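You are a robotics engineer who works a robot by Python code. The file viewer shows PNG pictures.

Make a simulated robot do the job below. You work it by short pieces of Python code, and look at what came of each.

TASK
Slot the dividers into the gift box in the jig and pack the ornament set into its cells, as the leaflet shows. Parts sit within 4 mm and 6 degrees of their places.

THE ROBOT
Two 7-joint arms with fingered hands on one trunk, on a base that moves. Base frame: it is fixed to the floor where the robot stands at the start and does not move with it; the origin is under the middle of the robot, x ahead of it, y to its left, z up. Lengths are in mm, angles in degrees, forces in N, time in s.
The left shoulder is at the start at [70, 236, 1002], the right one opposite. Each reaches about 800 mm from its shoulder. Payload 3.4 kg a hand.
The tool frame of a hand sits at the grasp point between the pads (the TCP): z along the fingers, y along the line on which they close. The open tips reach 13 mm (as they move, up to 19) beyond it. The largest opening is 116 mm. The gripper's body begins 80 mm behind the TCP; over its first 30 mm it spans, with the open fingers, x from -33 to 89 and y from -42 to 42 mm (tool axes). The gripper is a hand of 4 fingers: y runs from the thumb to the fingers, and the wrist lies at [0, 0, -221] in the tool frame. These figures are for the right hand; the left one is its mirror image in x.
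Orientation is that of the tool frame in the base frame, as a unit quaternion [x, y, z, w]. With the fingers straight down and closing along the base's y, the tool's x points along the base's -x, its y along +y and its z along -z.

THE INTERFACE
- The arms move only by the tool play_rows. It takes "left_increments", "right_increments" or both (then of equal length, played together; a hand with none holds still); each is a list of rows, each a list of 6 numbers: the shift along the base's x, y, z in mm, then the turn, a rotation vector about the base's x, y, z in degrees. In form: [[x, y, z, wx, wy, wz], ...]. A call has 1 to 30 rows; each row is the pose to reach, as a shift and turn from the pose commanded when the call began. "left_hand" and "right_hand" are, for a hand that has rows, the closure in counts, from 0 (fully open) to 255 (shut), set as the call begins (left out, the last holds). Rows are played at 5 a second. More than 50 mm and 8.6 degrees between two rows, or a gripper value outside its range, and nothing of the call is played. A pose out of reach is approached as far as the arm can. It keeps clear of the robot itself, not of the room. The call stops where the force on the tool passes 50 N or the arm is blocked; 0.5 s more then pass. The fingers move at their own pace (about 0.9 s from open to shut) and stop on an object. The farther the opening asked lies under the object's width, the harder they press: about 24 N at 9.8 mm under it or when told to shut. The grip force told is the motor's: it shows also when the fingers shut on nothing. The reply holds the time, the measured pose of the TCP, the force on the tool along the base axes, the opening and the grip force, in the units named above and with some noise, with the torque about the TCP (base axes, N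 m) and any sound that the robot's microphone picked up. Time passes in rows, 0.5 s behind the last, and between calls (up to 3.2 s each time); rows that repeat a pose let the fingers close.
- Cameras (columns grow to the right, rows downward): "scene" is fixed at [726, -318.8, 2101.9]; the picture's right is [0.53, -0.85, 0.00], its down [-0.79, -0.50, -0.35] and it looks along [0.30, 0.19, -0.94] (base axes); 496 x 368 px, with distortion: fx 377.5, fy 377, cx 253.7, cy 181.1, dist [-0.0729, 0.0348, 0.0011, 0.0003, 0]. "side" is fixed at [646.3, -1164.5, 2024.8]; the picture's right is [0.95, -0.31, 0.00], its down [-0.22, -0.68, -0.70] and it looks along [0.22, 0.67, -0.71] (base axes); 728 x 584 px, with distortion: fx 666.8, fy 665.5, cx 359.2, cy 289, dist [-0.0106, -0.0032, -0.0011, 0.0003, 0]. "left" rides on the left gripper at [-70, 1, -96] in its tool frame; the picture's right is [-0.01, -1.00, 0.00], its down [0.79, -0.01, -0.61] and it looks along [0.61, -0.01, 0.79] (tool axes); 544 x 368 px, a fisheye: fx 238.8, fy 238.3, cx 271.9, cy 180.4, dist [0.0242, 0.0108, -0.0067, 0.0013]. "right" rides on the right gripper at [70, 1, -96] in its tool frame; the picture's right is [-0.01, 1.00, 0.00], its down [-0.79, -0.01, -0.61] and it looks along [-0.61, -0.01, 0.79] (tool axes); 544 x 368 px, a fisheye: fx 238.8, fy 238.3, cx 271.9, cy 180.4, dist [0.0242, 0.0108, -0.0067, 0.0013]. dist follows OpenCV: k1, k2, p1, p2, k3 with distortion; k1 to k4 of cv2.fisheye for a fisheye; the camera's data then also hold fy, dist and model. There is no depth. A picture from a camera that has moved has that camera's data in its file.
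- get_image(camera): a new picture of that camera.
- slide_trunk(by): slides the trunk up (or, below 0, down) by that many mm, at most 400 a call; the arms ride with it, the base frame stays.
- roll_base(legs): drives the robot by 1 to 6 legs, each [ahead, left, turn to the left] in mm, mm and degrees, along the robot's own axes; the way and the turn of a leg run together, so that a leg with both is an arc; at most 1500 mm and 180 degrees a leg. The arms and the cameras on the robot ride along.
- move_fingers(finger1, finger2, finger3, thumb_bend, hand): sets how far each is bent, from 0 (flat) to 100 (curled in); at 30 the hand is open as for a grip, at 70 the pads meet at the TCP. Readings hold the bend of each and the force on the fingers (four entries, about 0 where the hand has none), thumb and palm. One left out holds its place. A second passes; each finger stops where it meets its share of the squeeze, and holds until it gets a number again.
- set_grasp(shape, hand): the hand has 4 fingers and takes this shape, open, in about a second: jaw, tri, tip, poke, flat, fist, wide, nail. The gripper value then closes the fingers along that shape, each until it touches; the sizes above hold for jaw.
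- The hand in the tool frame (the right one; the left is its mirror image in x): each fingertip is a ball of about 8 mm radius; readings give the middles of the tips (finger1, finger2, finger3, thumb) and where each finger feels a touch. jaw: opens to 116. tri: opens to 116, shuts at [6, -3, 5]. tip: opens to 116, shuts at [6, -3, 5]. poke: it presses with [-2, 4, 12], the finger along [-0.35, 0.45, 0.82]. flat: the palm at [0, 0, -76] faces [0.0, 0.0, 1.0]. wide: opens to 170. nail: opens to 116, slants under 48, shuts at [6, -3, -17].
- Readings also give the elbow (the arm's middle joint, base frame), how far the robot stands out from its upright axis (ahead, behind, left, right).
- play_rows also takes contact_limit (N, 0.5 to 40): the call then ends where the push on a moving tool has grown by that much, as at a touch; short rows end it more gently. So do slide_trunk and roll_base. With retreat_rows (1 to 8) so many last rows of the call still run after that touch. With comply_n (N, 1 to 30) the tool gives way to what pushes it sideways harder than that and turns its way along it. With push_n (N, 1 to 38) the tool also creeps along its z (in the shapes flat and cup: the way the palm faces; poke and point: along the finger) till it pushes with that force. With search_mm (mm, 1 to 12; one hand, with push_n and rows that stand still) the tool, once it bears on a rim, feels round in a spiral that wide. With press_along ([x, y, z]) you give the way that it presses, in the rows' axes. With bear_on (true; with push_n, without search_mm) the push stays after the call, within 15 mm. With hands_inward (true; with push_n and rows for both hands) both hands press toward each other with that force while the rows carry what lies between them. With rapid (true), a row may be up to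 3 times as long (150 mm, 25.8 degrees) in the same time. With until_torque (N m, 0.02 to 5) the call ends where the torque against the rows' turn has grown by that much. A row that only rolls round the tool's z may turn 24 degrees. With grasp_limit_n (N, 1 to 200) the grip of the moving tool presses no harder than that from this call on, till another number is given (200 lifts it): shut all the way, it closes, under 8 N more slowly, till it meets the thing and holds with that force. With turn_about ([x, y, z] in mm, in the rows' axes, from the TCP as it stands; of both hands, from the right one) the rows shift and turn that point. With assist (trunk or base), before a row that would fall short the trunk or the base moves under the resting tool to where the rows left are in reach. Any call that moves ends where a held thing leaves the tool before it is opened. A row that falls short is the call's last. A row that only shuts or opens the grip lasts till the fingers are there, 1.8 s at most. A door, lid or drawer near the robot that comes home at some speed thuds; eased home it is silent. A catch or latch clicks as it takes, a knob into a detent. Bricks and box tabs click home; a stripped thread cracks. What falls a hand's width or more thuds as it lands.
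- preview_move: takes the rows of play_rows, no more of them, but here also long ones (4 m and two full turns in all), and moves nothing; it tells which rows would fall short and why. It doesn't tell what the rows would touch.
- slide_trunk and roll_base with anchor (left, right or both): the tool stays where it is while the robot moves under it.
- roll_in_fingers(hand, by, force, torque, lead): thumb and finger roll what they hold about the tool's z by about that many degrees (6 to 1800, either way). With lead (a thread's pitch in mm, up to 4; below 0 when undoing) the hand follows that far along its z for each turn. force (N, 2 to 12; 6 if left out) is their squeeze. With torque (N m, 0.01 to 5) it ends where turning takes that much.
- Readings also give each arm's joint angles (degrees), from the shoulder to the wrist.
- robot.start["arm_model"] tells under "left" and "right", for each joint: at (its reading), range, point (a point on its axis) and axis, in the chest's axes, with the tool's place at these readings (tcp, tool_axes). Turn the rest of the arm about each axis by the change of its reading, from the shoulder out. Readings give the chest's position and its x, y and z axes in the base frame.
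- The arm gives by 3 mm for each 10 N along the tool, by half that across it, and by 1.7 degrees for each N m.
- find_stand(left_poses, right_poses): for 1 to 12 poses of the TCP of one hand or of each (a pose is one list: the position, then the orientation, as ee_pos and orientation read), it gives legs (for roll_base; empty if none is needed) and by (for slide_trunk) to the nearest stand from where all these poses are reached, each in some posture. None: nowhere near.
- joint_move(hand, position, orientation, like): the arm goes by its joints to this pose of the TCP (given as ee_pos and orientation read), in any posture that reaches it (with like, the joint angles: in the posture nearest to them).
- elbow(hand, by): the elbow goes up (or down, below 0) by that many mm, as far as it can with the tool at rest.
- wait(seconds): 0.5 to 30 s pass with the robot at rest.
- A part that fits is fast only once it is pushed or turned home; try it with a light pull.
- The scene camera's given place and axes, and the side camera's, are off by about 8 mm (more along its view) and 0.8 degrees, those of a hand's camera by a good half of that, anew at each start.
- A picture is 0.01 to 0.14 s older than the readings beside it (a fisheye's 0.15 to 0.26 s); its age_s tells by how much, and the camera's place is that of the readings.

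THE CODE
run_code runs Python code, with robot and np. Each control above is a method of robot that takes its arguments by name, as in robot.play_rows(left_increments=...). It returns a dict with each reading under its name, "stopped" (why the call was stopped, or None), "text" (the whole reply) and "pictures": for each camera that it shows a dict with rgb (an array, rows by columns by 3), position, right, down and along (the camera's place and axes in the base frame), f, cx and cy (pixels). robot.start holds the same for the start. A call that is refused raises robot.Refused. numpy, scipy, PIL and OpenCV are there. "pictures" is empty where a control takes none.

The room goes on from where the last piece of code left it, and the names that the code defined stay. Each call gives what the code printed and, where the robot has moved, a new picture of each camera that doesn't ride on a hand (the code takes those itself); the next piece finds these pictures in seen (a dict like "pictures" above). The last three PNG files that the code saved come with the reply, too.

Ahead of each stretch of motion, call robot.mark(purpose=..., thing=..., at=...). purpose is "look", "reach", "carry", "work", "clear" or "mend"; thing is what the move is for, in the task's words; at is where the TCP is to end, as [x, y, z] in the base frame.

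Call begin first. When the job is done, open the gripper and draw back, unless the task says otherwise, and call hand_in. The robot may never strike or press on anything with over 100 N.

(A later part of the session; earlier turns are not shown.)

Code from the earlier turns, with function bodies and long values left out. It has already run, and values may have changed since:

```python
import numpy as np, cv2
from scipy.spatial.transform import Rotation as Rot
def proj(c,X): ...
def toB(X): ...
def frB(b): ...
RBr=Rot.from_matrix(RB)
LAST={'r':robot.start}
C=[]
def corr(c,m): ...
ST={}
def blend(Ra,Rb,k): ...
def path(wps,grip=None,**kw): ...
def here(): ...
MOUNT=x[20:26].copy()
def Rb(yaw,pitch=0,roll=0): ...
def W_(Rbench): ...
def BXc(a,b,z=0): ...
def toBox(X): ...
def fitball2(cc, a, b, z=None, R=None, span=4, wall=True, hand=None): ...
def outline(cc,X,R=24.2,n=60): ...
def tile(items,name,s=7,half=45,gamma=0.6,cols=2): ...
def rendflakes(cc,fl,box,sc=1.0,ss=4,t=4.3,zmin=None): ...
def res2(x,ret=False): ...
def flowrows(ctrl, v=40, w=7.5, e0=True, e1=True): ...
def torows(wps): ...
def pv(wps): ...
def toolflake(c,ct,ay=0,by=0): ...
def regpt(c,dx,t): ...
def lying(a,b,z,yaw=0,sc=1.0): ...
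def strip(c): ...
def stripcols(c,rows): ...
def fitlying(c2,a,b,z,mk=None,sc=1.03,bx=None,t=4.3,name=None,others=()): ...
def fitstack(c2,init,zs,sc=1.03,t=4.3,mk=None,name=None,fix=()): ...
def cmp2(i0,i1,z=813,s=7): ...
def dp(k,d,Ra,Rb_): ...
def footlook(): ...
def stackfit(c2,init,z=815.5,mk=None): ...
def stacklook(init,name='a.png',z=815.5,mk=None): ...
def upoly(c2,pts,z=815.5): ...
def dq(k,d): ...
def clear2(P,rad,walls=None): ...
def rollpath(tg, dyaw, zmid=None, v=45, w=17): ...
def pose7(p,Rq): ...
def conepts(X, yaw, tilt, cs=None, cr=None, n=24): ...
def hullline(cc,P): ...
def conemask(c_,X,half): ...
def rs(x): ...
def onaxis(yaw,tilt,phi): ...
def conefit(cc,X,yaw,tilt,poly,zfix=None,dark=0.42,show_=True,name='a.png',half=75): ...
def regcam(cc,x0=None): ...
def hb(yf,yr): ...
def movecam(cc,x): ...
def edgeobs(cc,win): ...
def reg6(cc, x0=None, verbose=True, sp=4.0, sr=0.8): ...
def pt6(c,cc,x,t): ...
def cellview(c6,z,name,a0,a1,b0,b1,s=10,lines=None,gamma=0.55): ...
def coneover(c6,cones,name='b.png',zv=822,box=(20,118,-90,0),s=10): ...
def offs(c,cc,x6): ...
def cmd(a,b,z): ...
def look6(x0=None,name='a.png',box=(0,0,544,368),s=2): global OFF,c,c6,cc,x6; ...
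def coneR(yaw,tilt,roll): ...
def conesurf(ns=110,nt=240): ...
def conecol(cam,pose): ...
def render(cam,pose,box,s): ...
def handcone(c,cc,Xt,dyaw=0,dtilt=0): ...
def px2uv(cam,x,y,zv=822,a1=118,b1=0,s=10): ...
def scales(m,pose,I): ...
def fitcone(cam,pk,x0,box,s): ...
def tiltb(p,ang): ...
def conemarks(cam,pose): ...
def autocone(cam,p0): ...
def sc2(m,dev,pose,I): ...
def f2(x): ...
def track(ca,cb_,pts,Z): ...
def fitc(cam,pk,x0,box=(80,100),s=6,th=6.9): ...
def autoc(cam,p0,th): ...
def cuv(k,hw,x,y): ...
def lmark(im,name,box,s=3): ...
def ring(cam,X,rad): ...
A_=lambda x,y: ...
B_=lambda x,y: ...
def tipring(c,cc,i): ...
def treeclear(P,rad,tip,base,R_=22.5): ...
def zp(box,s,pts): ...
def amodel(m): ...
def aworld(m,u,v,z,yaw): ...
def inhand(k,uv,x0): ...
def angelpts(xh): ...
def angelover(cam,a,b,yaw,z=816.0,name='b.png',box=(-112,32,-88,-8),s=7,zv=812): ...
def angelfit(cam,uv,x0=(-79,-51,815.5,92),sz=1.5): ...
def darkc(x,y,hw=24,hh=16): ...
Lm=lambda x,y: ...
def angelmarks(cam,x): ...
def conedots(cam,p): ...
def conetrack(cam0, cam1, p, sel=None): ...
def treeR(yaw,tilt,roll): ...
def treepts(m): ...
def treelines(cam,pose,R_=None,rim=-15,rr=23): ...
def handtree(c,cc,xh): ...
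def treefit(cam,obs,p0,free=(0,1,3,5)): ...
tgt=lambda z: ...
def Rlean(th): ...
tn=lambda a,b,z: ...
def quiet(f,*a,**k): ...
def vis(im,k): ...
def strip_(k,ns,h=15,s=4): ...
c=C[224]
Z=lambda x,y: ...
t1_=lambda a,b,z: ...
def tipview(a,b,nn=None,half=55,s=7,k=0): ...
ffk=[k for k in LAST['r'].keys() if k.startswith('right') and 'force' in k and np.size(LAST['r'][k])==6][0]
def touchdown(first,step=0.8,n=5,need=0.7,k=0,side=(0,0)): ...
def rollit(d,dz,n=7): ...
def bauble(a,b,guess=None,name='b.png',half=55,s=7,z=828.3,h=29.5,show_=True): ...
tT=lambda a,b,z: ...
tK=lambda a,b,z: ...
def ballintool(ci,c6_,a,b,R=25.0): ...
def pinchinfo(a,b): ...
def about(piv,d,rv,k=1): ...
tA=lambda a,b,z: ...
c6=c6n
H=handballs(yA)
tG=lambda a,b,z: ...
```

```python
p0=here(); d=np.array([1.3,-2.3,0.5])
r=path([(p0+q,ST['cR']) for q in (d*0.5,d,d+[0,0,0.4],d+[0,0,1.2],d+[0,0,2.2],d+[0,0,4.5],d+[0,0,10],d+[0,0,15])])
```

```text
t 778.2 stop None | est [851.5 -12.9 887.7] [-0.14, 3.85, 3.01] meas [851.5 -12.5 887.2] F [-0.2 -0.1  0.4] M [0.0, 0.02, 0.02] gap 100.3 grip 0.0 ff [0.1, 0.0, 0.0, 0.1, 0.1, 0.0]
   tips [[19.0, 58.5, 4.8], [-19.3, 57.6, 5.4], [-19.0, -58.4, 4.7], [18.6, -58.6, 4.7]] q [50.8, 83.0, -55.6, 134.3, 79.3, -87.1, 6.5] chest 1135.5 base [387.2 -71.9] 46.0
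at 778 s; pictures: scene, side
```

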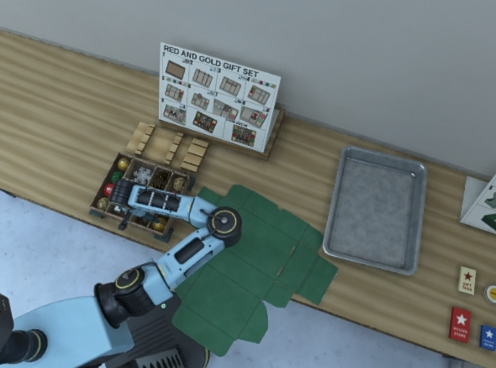

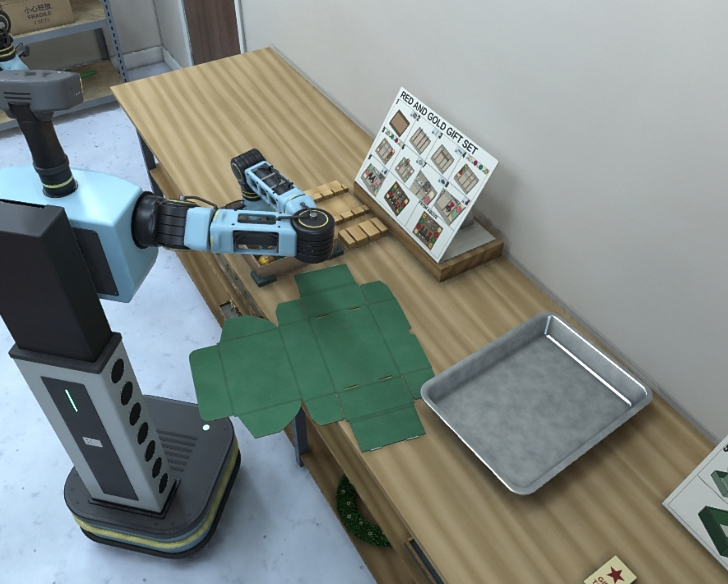

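```python
look6(); Xg,ng=bauble(-81.4,-111.2)
```

```text
shot 260
   reg6 [2.93, -1.64, -2.14, 0.02, 0.2, 0.39] {'a-108': (75, -0.3), 'a28': (29, 0.2), 'b-142': (14, 0.5), 'b-81': (47, -0.3), 'b-14': (50, -0.0), 'b81': (14, -0.0)} rms 0.16
tcp [-62.5 -54.5 885.3] OFF [ 2.6 -0.5 -3. ]
tips [[-81.4, 4.2, 882.4], [-43.1, 3.4, 884.2], [-43.0, -112.5, 878.7], [-80.5, -112.7, 876.3]]
   rim: in box [ -80.9 -111.7] R 24.9 inliers 45 of 46
   cap tilt toward u 0.1, toward v -1.8
   cap at [ -80.9 -112.6  857.8] px [162.9 130.8] upright at [ -81.  -110.9]
at 778 s; pictures: a.png, b.png
```

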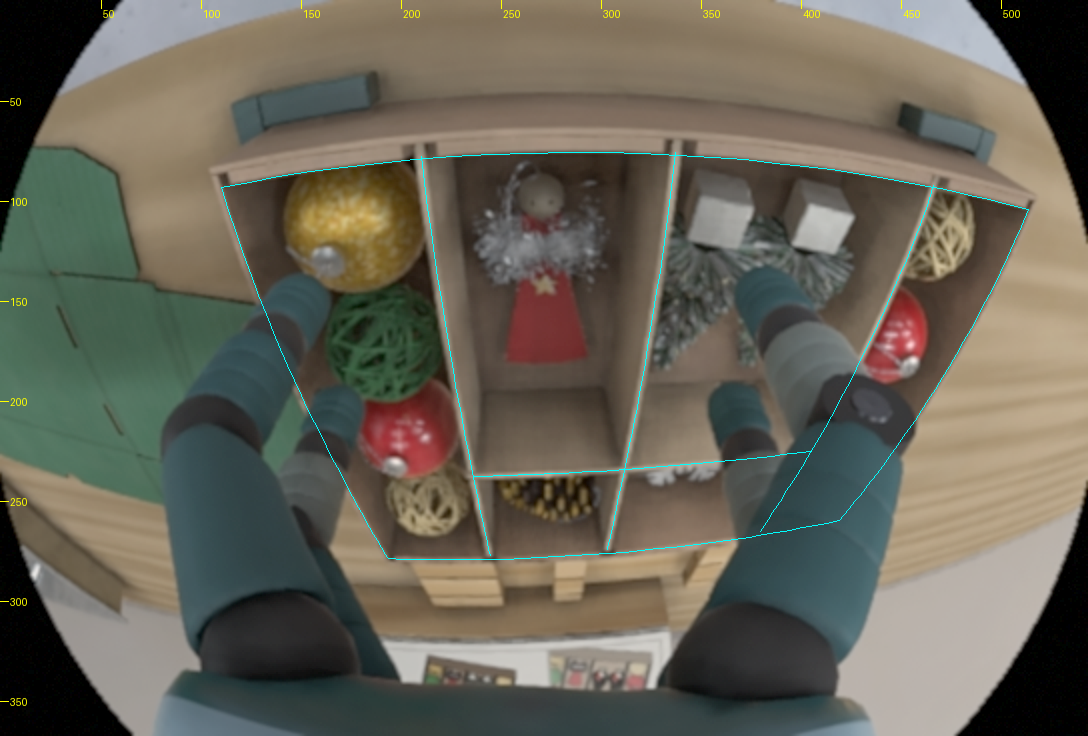

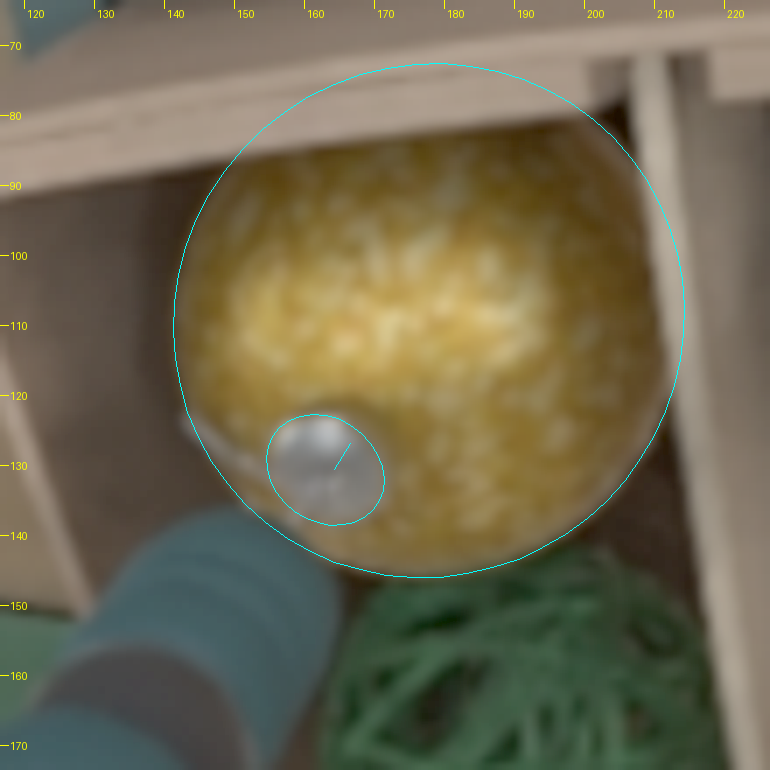

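```python
RG=Rot.from_euler('x',7,degrees=True)*Rot.from_euler('y',-5,degrees=True)*Rb(0,0,0); OA=np.array([2.5,-1.2,-0.8]); oTh=np.array([18.7,-58.2,4.7])
p0=here(); R0=ST['cR']; R1=W_(RG); hv=tG(17.8,-112.7,874)
for tg in ((18,-113,861),(28,-113,861)):
    P=RG.apply(H[:,:3])+toBox(tG(*tg))+OA; print(tg,clear2(P,H[:,3]+1))
robot.mark(purpose='mend',thing='red bauble',at=[float(v) for v in frB(tG(17.8,-112.7,862))])
wps=flowrows([(p0+[20,0,7],blend(R0,R1,0.3)),(hv+[-8,0,12],R1),(hv,R1)],v=22,w=4)
for p_,Rw in wps: print(np.round((RBr.inv()*Rw).apply(oTh)+toBox(p_)+OA).tolist(),end=' ')
pv(wps); r=path(wps)
```

```text
(18, -113, 861) [44.0, 116.3, 131.4, 20.1, 71.3, 17.4, 22.0, 14.6]
(28, -113, 861) [34.2, 126.2, 131.4, 20.1, 71.3, 17.4, 22.0, 12.4]
[-74.0, -113.0, 880.0] [-60.0, -113.0, 883.0] [-40.0, -113.0, 884.0] [-20.0, -113.0, 885.0] [0.0, -113.0, 883.0] [14.0, -113.0, 878.0] [18.0, -113.0, 874.0] 7 every row is in reach
t 780.0 stop None | est [950.3 -14.2 888.6] [0.07, 5.03, 6.91] meas [950.4 -14.3 888.8] F [-0.3  0.1  0.4] M [0.01, -0.0, 0.01] gap 100.3 grip 0.1 ff [0.1, 0.1, 0.0, 0.0, 0.0, 0.1]
   tips [[19.0, 58.5, 4.8], [-19.3, 57.6, 5.4], [-19.0, -58.4, 4.7], [18.6, -58.6, 4.7]] q [50.6, 83.8, -53.9, 116.8, 81.3, -81.1, -11.4] chest 1135.5 base [387.2 -71.9] 46.0
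at 780 s; pictures: scene, side
```

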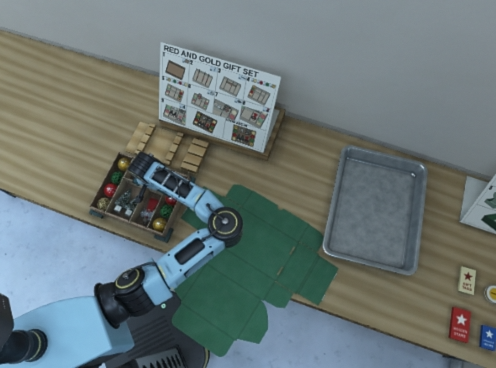

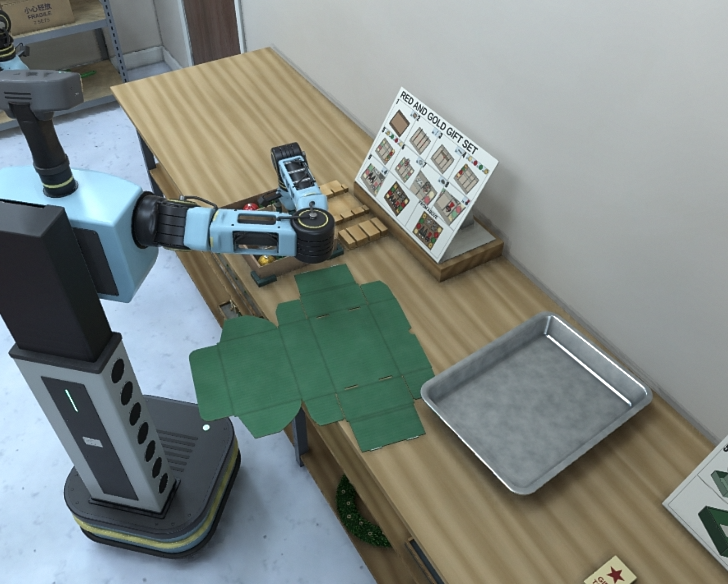

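```python
look6(); print(LAST['r'].get('right_touch'), toBox(toB(c6['position'])))
Xg,ng=bauble(22,-112.6,guess=proj(c6,frB([BXc(18.1,-112.8,857.5)]))[0])
Xw,n_=ballintool(c,c6,22,-112.6); print('thumb-ball',toB(c['p']+c['R'].apply(c['tips'][3])-Xw).round(1))
fitball2(c6,-27,-112.4,z=827.6); fitball2(c6,82,-113,z=827.6);
```

```text
shot 261
   reg6 [-0.55, -0.05, -0.29, -0.15, -0.08, 0.3] {'a28': (41, 0.4), 'a108': (46, -0.4), 'b-142': (6, 0.1), 'b-81': (39, -0.6), 'b-14': (27, 0.0), 'b81': (16, 0.2)} rms 0.29
tcp [ 33.3 -54.5 888.4] OFF [-0.4  0.   0.1]
tips [[14.4, 4.2, 888.9], [52.6, 3.2, 891.6], [53.0, -112.1, 878.6], [15.5, -112.1, 875.2]]
None [-48.9 -61.4 976.4]
   rim: in box [  22.1 -113. ] R 25.1 inliers 75 of 84
   cap tilt toward u -11.4, toward v -1.3
   cap at [  16.3 -113.7  857.2] px [158.5 132.8] upright at [  27.1 -112.4]
thumb-ball [-6.2  0.6 46.3]
   ball [889.6 -72.2 827.6] R 24.1 inliers 67 of 88
   in box [ -26.9 -112.6] inliers 67 of 84 wanted -27 -112.4
   ball [995.3 -72.8 827.6] R 25.0 inliers 21 of 50
   in box [  78.5 -113.8] inliers 13 of 40 wanted 82 -113
at 780 s; pictures: a.png, b.png
```

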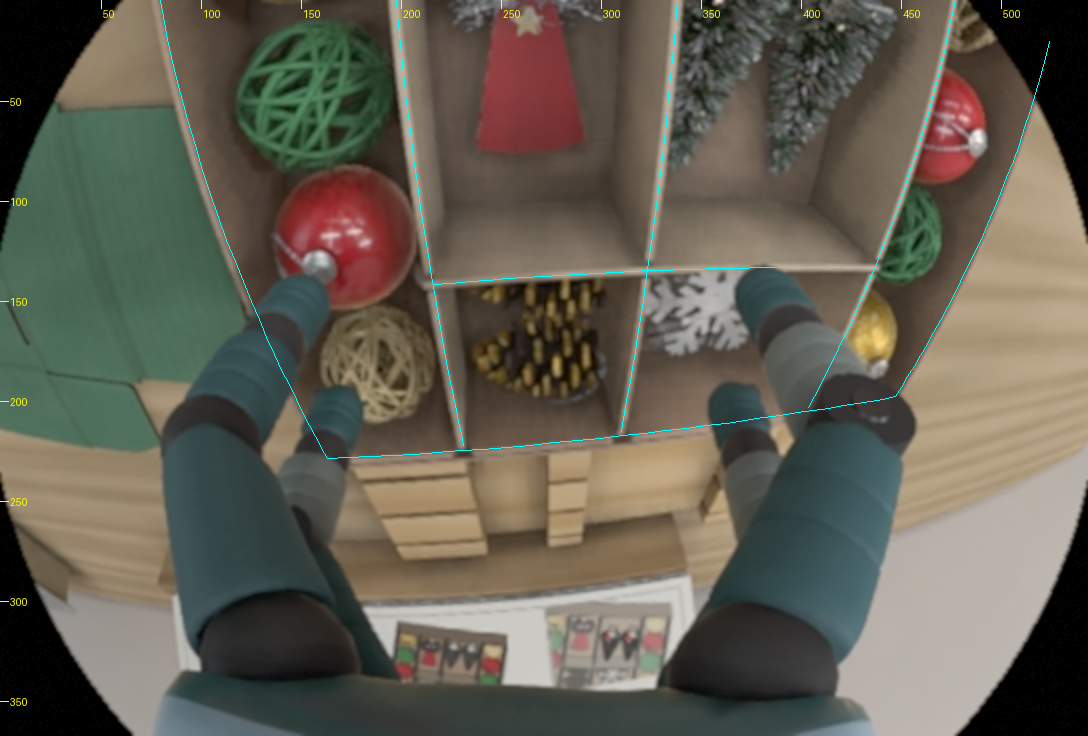

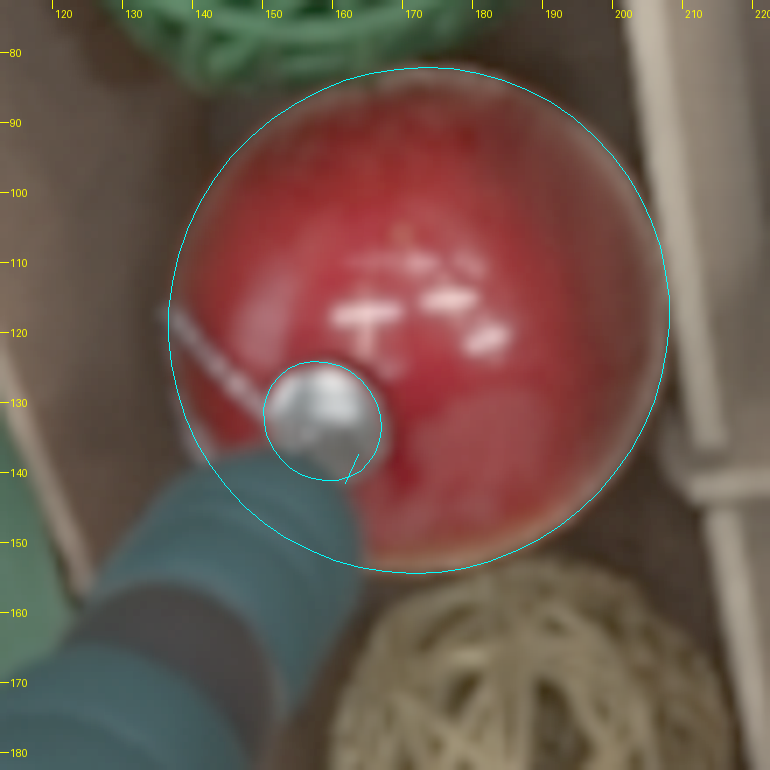

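```python
p0=here(); d=np.array([0.8,-0.8,-9.6])
r=path([(p0+d*f,ST['cR']) for f in ([0.7,0.7,0.4],[1,1,0.8],[1,1,1])],quiet=True); print(np.round(r[ffk],1),r.get('right_touch'))
if max(r[ffk])<0.7: r=touchdown(1.1,step=0.9,n=5)
```

```text
[0.1 0.1 0.  0.1 1.  0.1] [None, None, None, [18.0, -59.7, 11.6]]
at 781 s; pictures: scene, side
```

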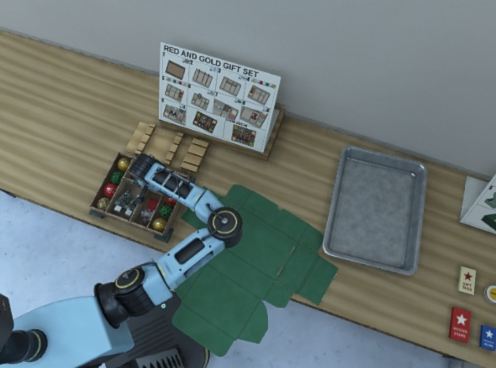

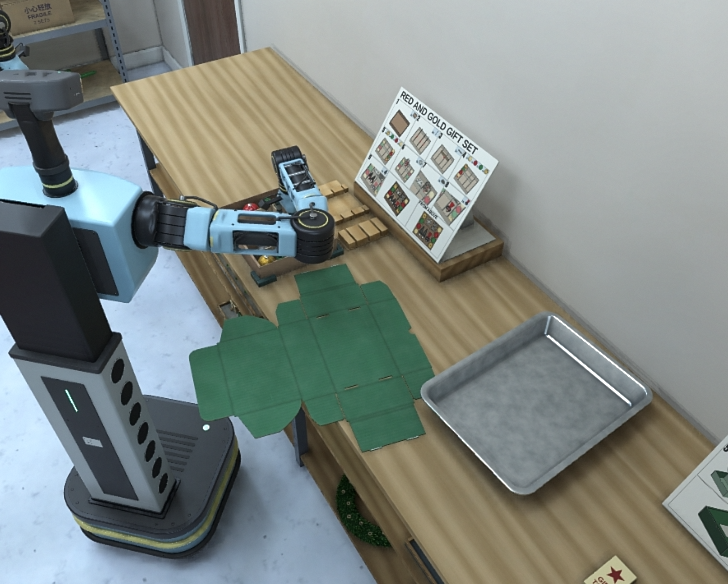

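```python
look6(); X=tipview(22.1,-113,(26.3,-112.4),k=3)
```

```text
shot 262
   reg6 [1.66, -0.47, -1.34, 0.02, -0.15, 0.36] {'a28': (48, 0.5), 'a108': (45, -0.5), 'b-142': (4, 0.1), 'b-81': (39, -0.7), 'b-14': (27, 0.0), 'b81': (13, 0.2)} rms 0.24
tcp [ 35.8 -55.3 877.3] OFF [ 1.6  0.1 -1.3]
tips [[17.0, 3.4, 877.8], [55.2, 2.4, 880.6], [55.6, -112.8, 867.5], [18.2, -112.9, 864.0]]
   rim: in box [  21.9 -113. ] R 25.0 inliers 71 of 77
   tilt by rolling [-10.   -1.4] tip over cap -1.9 off [2.4 1.  0.5]
at 781 s; pictures: a.png, b.png
```

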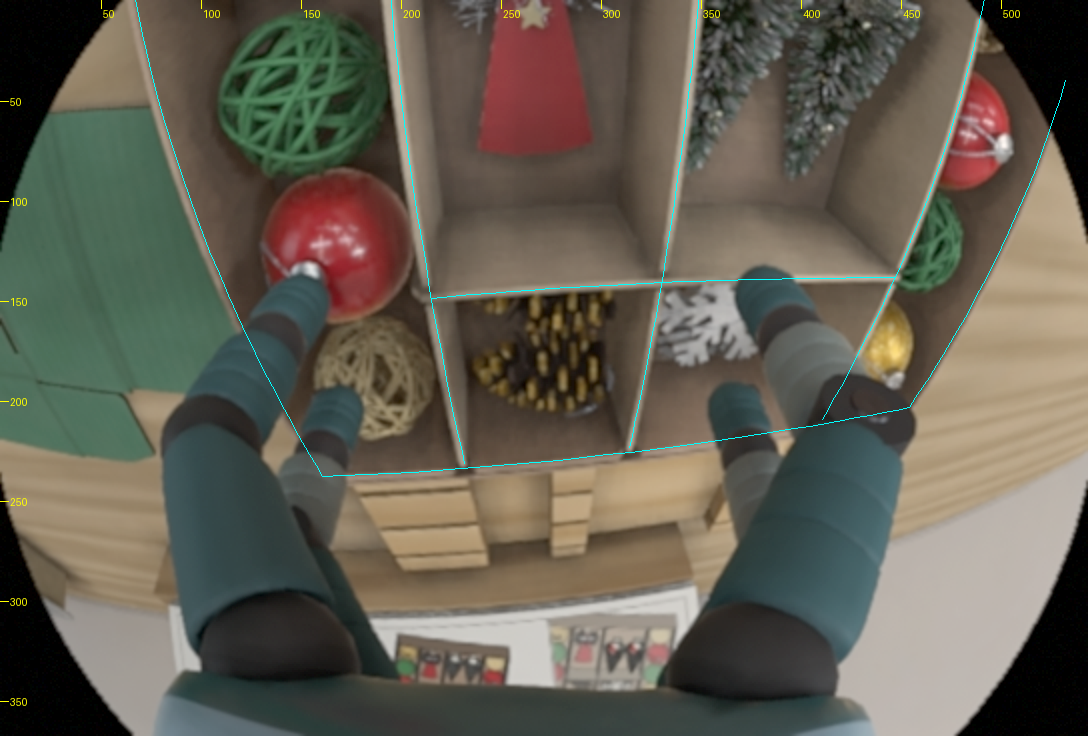

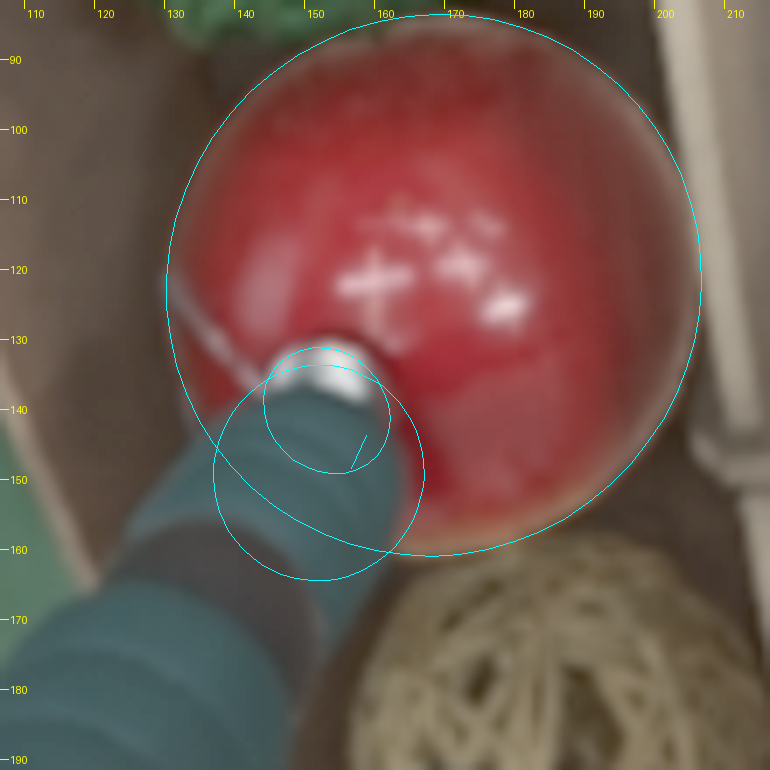

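```python
r=rollit((9.6,1.2),-0.1,n=6)
```

```text
[0.  0.  0.  0.1 1.1 0.1] [None, None, None, [21.1, -63.5, 11.7]] None
at 783 s; pictures: scene, side
```

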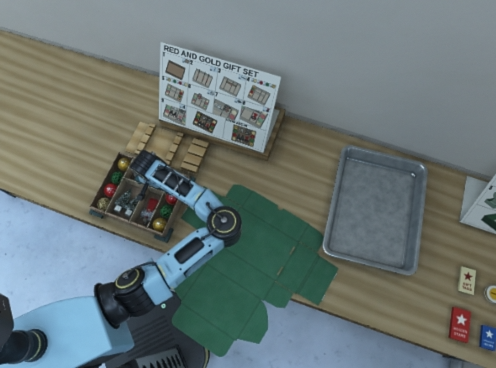

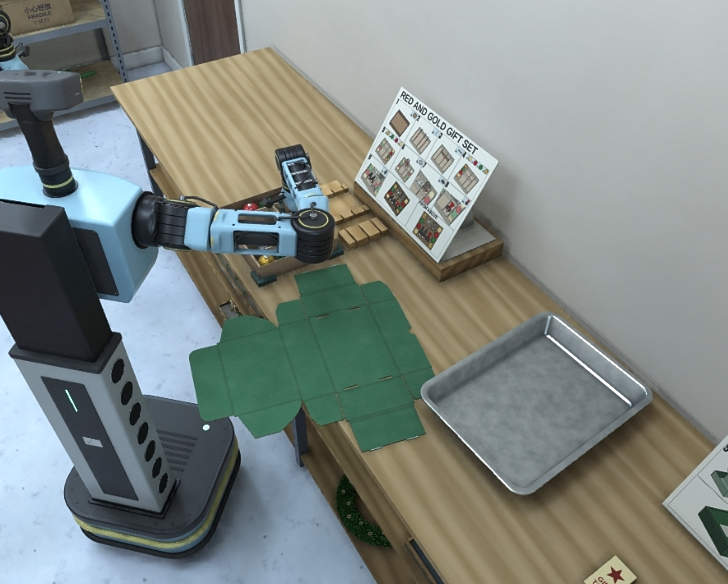

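```python
look6(); X=tipview(26.3,-112.5,(26.3,-112.4),k=3)
```

```text
shot 263
   reg6 [0.65, -1.07, -1.11, -0.03, -0.19, 0.42] {'a28': (48, 0.4), 'a108': (41, -0.4), 'b-142': (3, 0.1), 'b-81': (34, -0.7), 'b-14': (27, 0.0), 'b81': (13, 0.2)} rms 0.23
tcp [ 45.1 -54.3 877.7] OFF [ 1.1 -0.3 -0.8]
tips [[26.2, 4.4, 878.1], [64.4, 3.4, 880.9], [64.9, -111.8, 867.9], [26.9, -112.3, 864.9]]
   rim: in box [  26.2 -112.6] R 25.1 inliers 73 of 82
   tilt by rolling [-0.1 -0.5] tip over cap -1.1 off [0.7 0.7 0. ]
at 783 s; pictures: a.png, b.png
```

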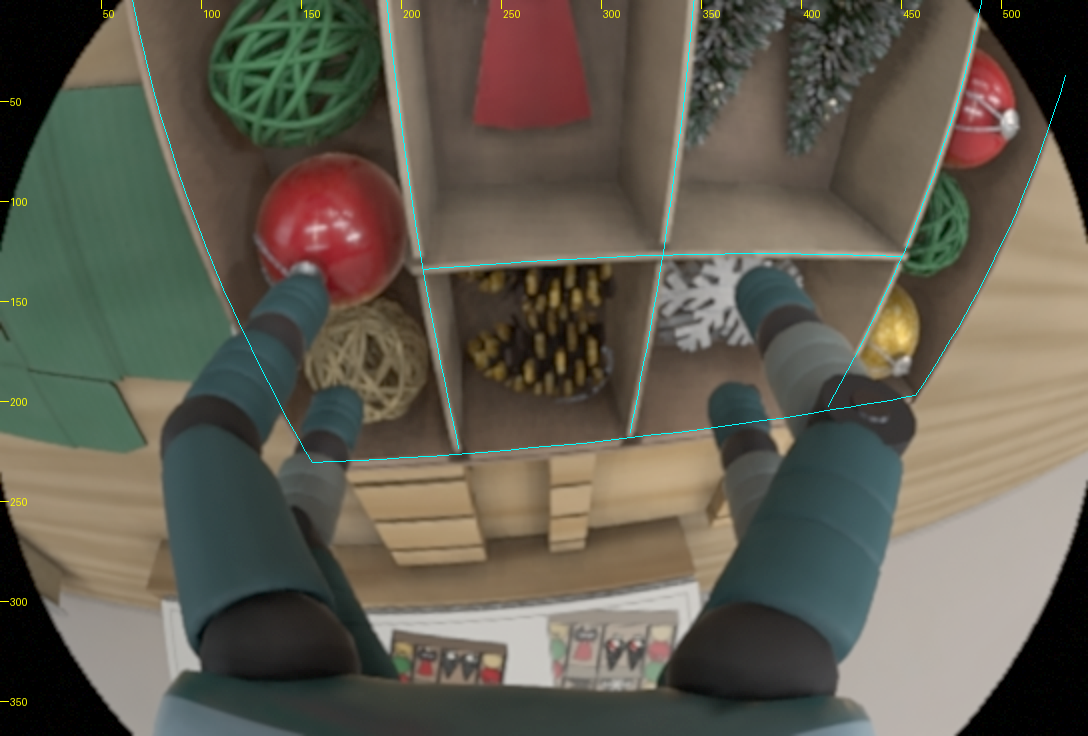

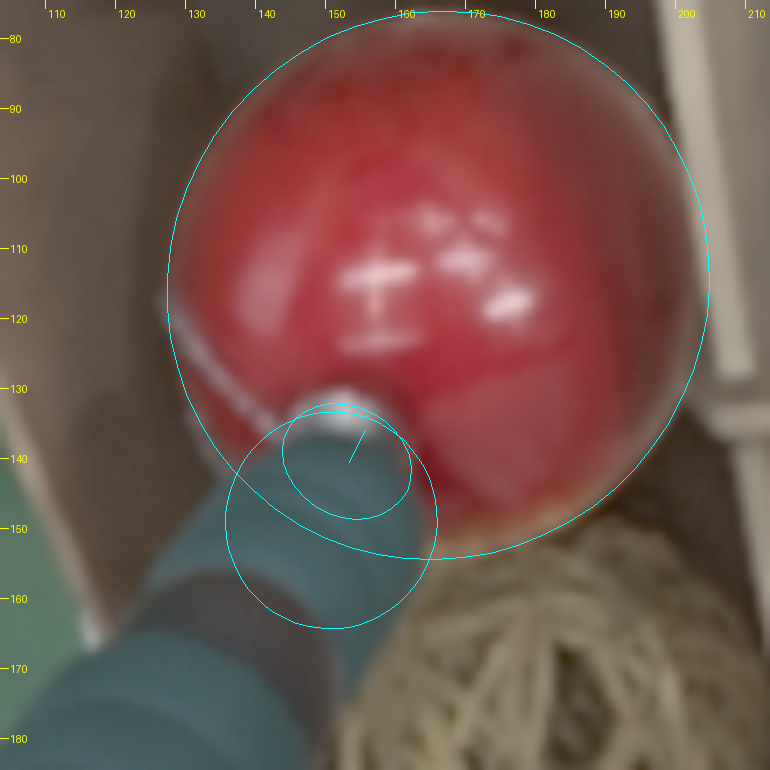

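```python
p0=here(); d=np.array([1.1,0.2,0])
robot.mark(purpose='clear',thing='red bauble',at=[float(v) for v in frB(p0+[0,0,16])])
r=path([(p0+q,ST['cR']) for q in (d,d+[0,0,0.4],d+[0,0,1.2],d+[0,0,2.2],d+[0,0,4.5],d+[0,0,10],d+[0,0,16])])
```

```text
t 784.6 stop None | est [961.4 -12.7 894.3] [-0.01, 5.13, 6.81] meas [961.2 -12.5 894.2] F [-0.7 -0.2  0.1] M [0.02, -0.01, 0.0] gap 99.3 grip 0.0 ff [0.1, 0.1, 0.0, 0.1, 0.0, 0.0]
   tips [[19.0, 58.5, 4.8], [-19.3, 57.6, 5.4], [-19.0, -58.4, 4.7], [18.5, -58.0, 4.1]] q [51.2, 82.5, -53.0, 114.2, 81.6, -82.6, -13.1] chest 1135.5 base [387.2 -71.9] 46.0
at 785 s; pictures: scene, side
```

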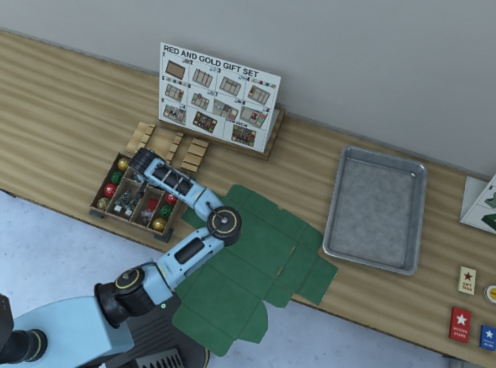

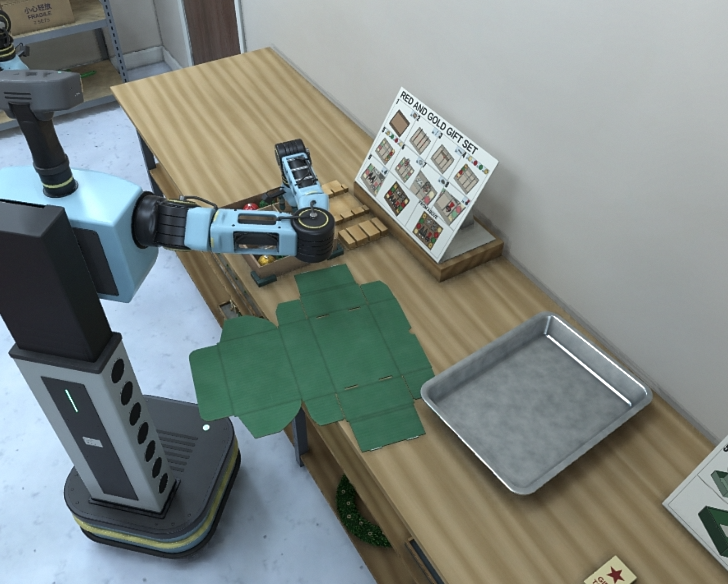

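```python
look6(); Xg,ng=bauble(26.7,-112.5); fitball2(c6,-27,-112.4,z=827.6)
items=[]
for i in (216,251,252,264):
    c6_,_=reg6(corr(C[i],MOUNT),np.zeros(6),verbose=False); X=BXc(82,-112.4,827.6); items.append((c6_,X,[outline(c6_,X,24.3)]))
    try: fitball2(c6_,82,-113,z=827.6)
    except Exception as e_: print('no')
tile(items,'c.png',s=5.5,half=45)
```

```text
shot 264
   reg6 [1.8, -0.95, -2.5, 0.16, -0.17, 0.42] {'a28': (48, 0.4), 'a108': (46, -0.4), 'b-142': (4, 0.1), 'b-81': (35, -0.7), 'b-14': (27, 0.0), 'b81': (21, 0.2)} rms 0.28
tcp [ 46.8 -53.3 892.1] OFF [ 1.8  0.2 -2.3]
tips [[27.9, 5.4, 892.7], [66.1, 4.4, 895.5], [66.5, -110.8, 882.1], [29.1, -110.3, 879.3]]
   rim: in box [  27.  -112.1] R 25.1 inliers 79 of 90
   cap tilt toward u 0.1, toward v 0.5
   cap at [  27.1 -111.9  857.8] px [159.2 126.1] upright at [  27.  -112.4]
   ball [889.8 -72.3 827.6] R 23.9 inliers 38 of 62
   in box [ -27.3 -112.7] inliers 37 of 56 wanted -27 -112.4
   ball [998.9 -74.2 827.6] R 24.1 inliers 26 of 39
   in box [  82.6 -114.9] inliers 22 of 24 wanted 82 -113
   ball [999.3 -74.4 827.6] R 24.5 inliers 32 of 56
   in box [  82.7 -114.5] inliers 24 of 37 wanted 82 -113
   ball [998.6 -74.3 827.6] R 24.4 inliers 17 of 29
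   in box [  81.9 -114.9] inliers 14 of 20 wanted 82 -113
   ball [999.2 -72.9 827.6] R 25.1 inliers 25 of 52
   in box [  81.5 -114.3] inliers 20 of 37 wanted 82 -113
at 785 s; pictures: a.png, b.png, c.png
```

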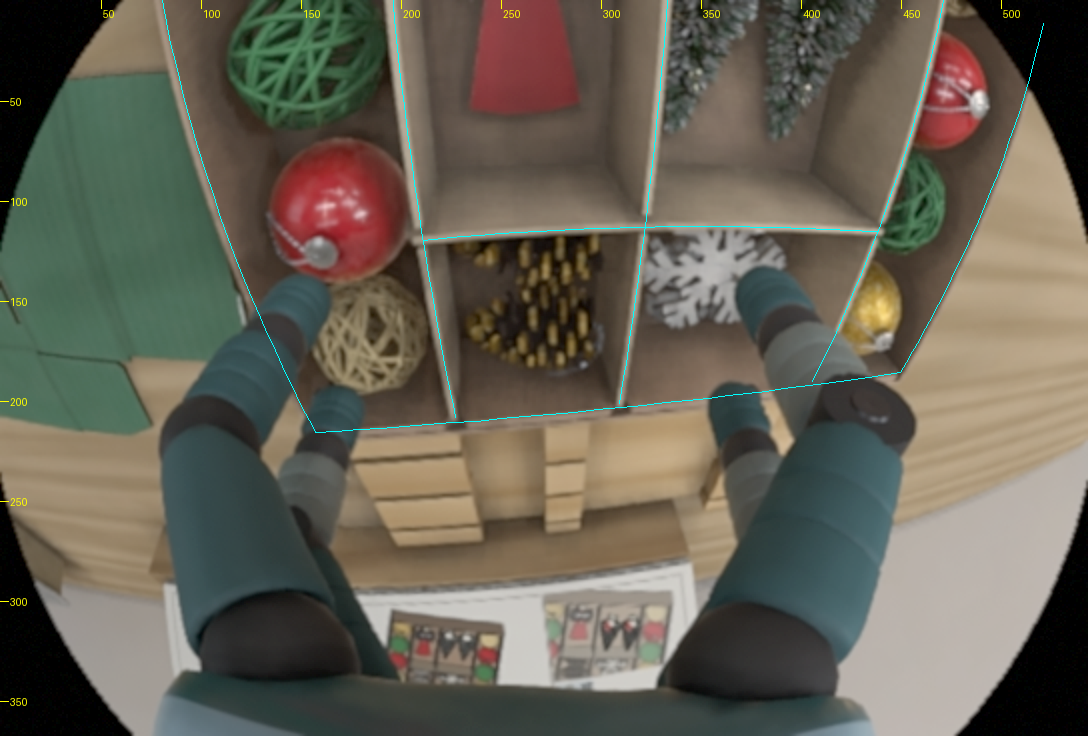

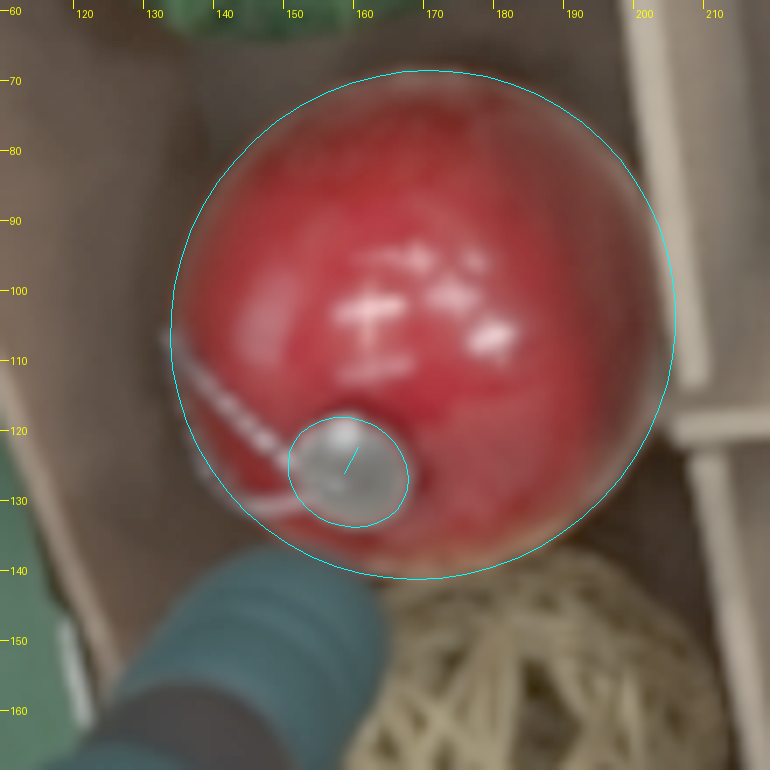

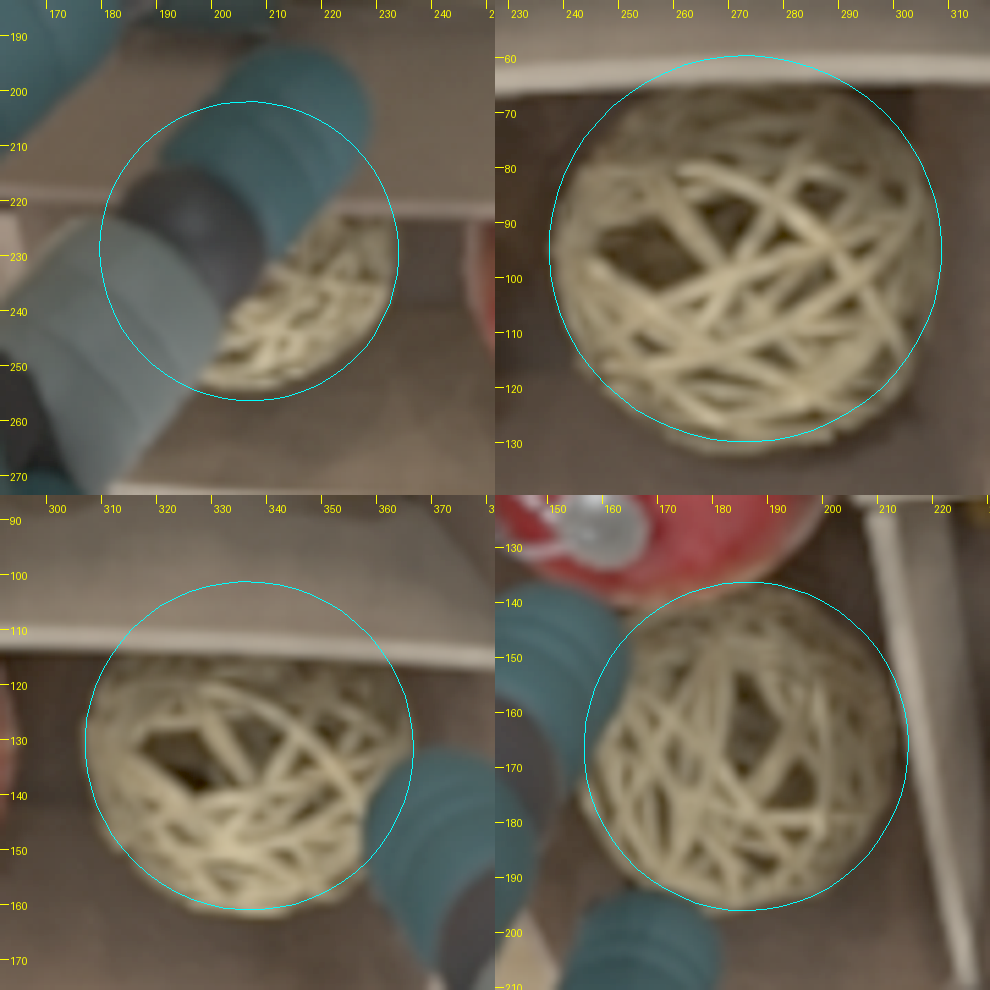

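```python
print(here())
```

```text
[961.5 -13.1 894.4]
at 785 s; pictures: none, as the robot has not moved
```

```python
p0=here(); print(toBox(p0))
c1=p0+np.array([0,0,60.])
c2=np.array(BXc(30,-45,985.)); c3=np.array(BXc(-40,-25,1010.))
print(c1,c2,c3)
Rend=W_(Rb(0,0,0))
print(np.degrees((Rend*ST['cR'].inv()).magnitude()))
wps=flowrows([(c1,None),(c2,None),(c3,None)],v=30)
pv(wps)
for p,_ in wps: print(np.round(toBox(p),1))
```

```text
[ 44.9 -53.6 894.4]
[961.5 -13.1 954.4] [946.6  -4.5 985. ] [ 876.6   15.5 1010. ]
8.526735781496665
8 every row is in reach
[ 44.9 -53.5 904.1]
[ 44.4 -53.2 924.7]
[ 42.  -51.9 952.1]
[ 31.8 -46.9 976.3]
[  9.2 -39.5 990. ]
[ -15.1  -32.2 1000.6]
[ -32.5  -27.1 1007.3]
[ -40.  -25. 1010.]
at 785 s; pictures: scene, side
```

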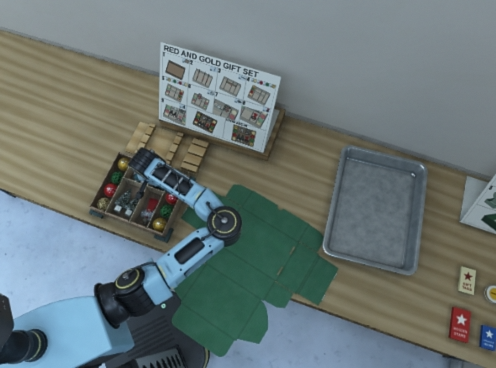

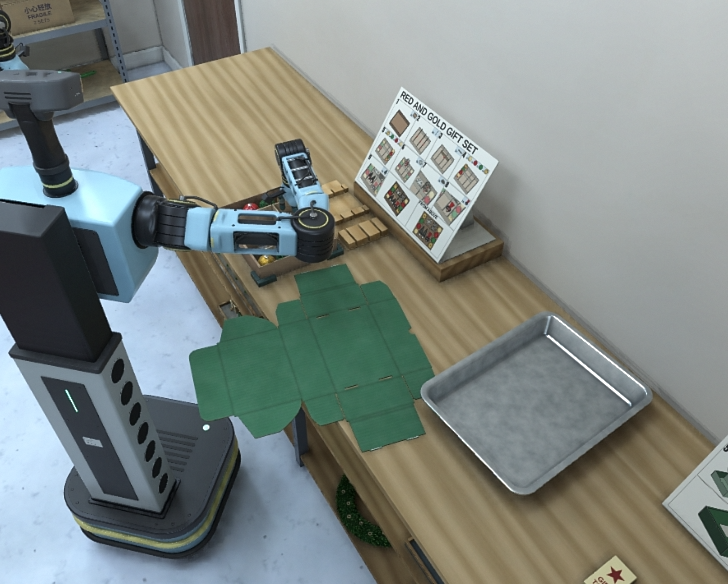

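```python
robot.mark(purpose='clear',thing='gift box with the ornament set',at=[float(x) for x in frB(c3)])
r=path(wps,grip=0)
look6(box=(100,40,444,330),s=3)
for a,b,n in [(-24.8,111.9,'L red'),(84.2,112.3,'L gold'),(-80.9,-110.9,'R gold'),(26.6,-112.4,'R red')]:
    try: print(n, bauble(a,b))
    except Exception as e: print(n,'err',e)
```

```text
t 786.7 stop None | est [ 876.8   14.3 1009.8] [0.0, 5.19, 6.87] meas [ 876.9   13.8 1009.7] F [0.4 0.6 0.5] M [0.0, 0.0, 0.01] gap 115.1 grip 0.0 ff [0.1, 0.0, 0.0, 0.0, 0.0, 0.0]
   tips [[19.0, 66.4, 4.9], [-19.0, 66.2, 4.7], [-19.2, -66.1, 5.5], [18.8, -66.6, 3.7]] q [67.4, 75.7, -47.0, 126.2, 91.9, -103.7, 4.6] chest 1135.9 base [387.2 -71.9] 46.0
shot 265
   reg6 [3.71, -2.1, -1.4, -0.16, 0.02, 0.28] {'a-108': (76, -0.3), 'a28': (51, 0.3), 'b-142': (33, 0.4), 'b-81': (52, -0.1), 'b-14': (62, 0.0), 'b81': (36, -0.6), 'b142': (9, 0.2)} rms 0.16
tcp [ -36.2  -28.1 1008.4] OFF [ 3.8 -2.6 -1.5]
tips [[-55.0, 38.5, 1009.6], [-17.1, 38.1, 1013.2], [-16.2, -93.2, 996.9], [-54.2, -93.7, 995.3]]
   rim: in box [-26.1 110.5] R 25.1 inliers 68 of 77
   cap tilt toward u -6.5, toward v -3.9
   cap at [-29.4 108.5 857.5] px [371.8  88.2] upright at [-23.2 112.2]
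L red (array([890.5, 151. , 828.3]), array([-0.1, -0.1,  1. ]))
   rim: in box [ 83.2 111. ] R 25.2 inliers 49 of 74
   cap tilt toward u -1.8, toward v -2.8
   cap at [ 82.3 109.6 857.8] px [354.8 163.4] upright at [ 84.  112.2]
L gold (array([999.8, 151.5, 828.3]), array([-0., -0.,  1.]))
   rim: in box [ -81.2 -111.7] R 25.1 inliers 66 of 81
   cap tilt toward u 0.9, toward v -1.9
   cap at [ -80.7 -112.7  857.8] px [163.1  50. ] upright at [ -81.6 -110.9]
R gold (array([835.4, -71.2, 828.3]), array([ 0., -0.,  1.]))
   rim: in box [  27.2 -112. ] R 25.3 inliers 60 of 82
   cap tilt toward u -1.1, toward v 1.1
   cap at [  26.6 -111.4  857.8] px [184.  140.5] upright at [  27.7 -112.4]
R red (array([943.8, -71.5, 828.3]), array([-0.,  0.,  1.]))
at 787 s; pictures: scene, side, a.png, b.png
```

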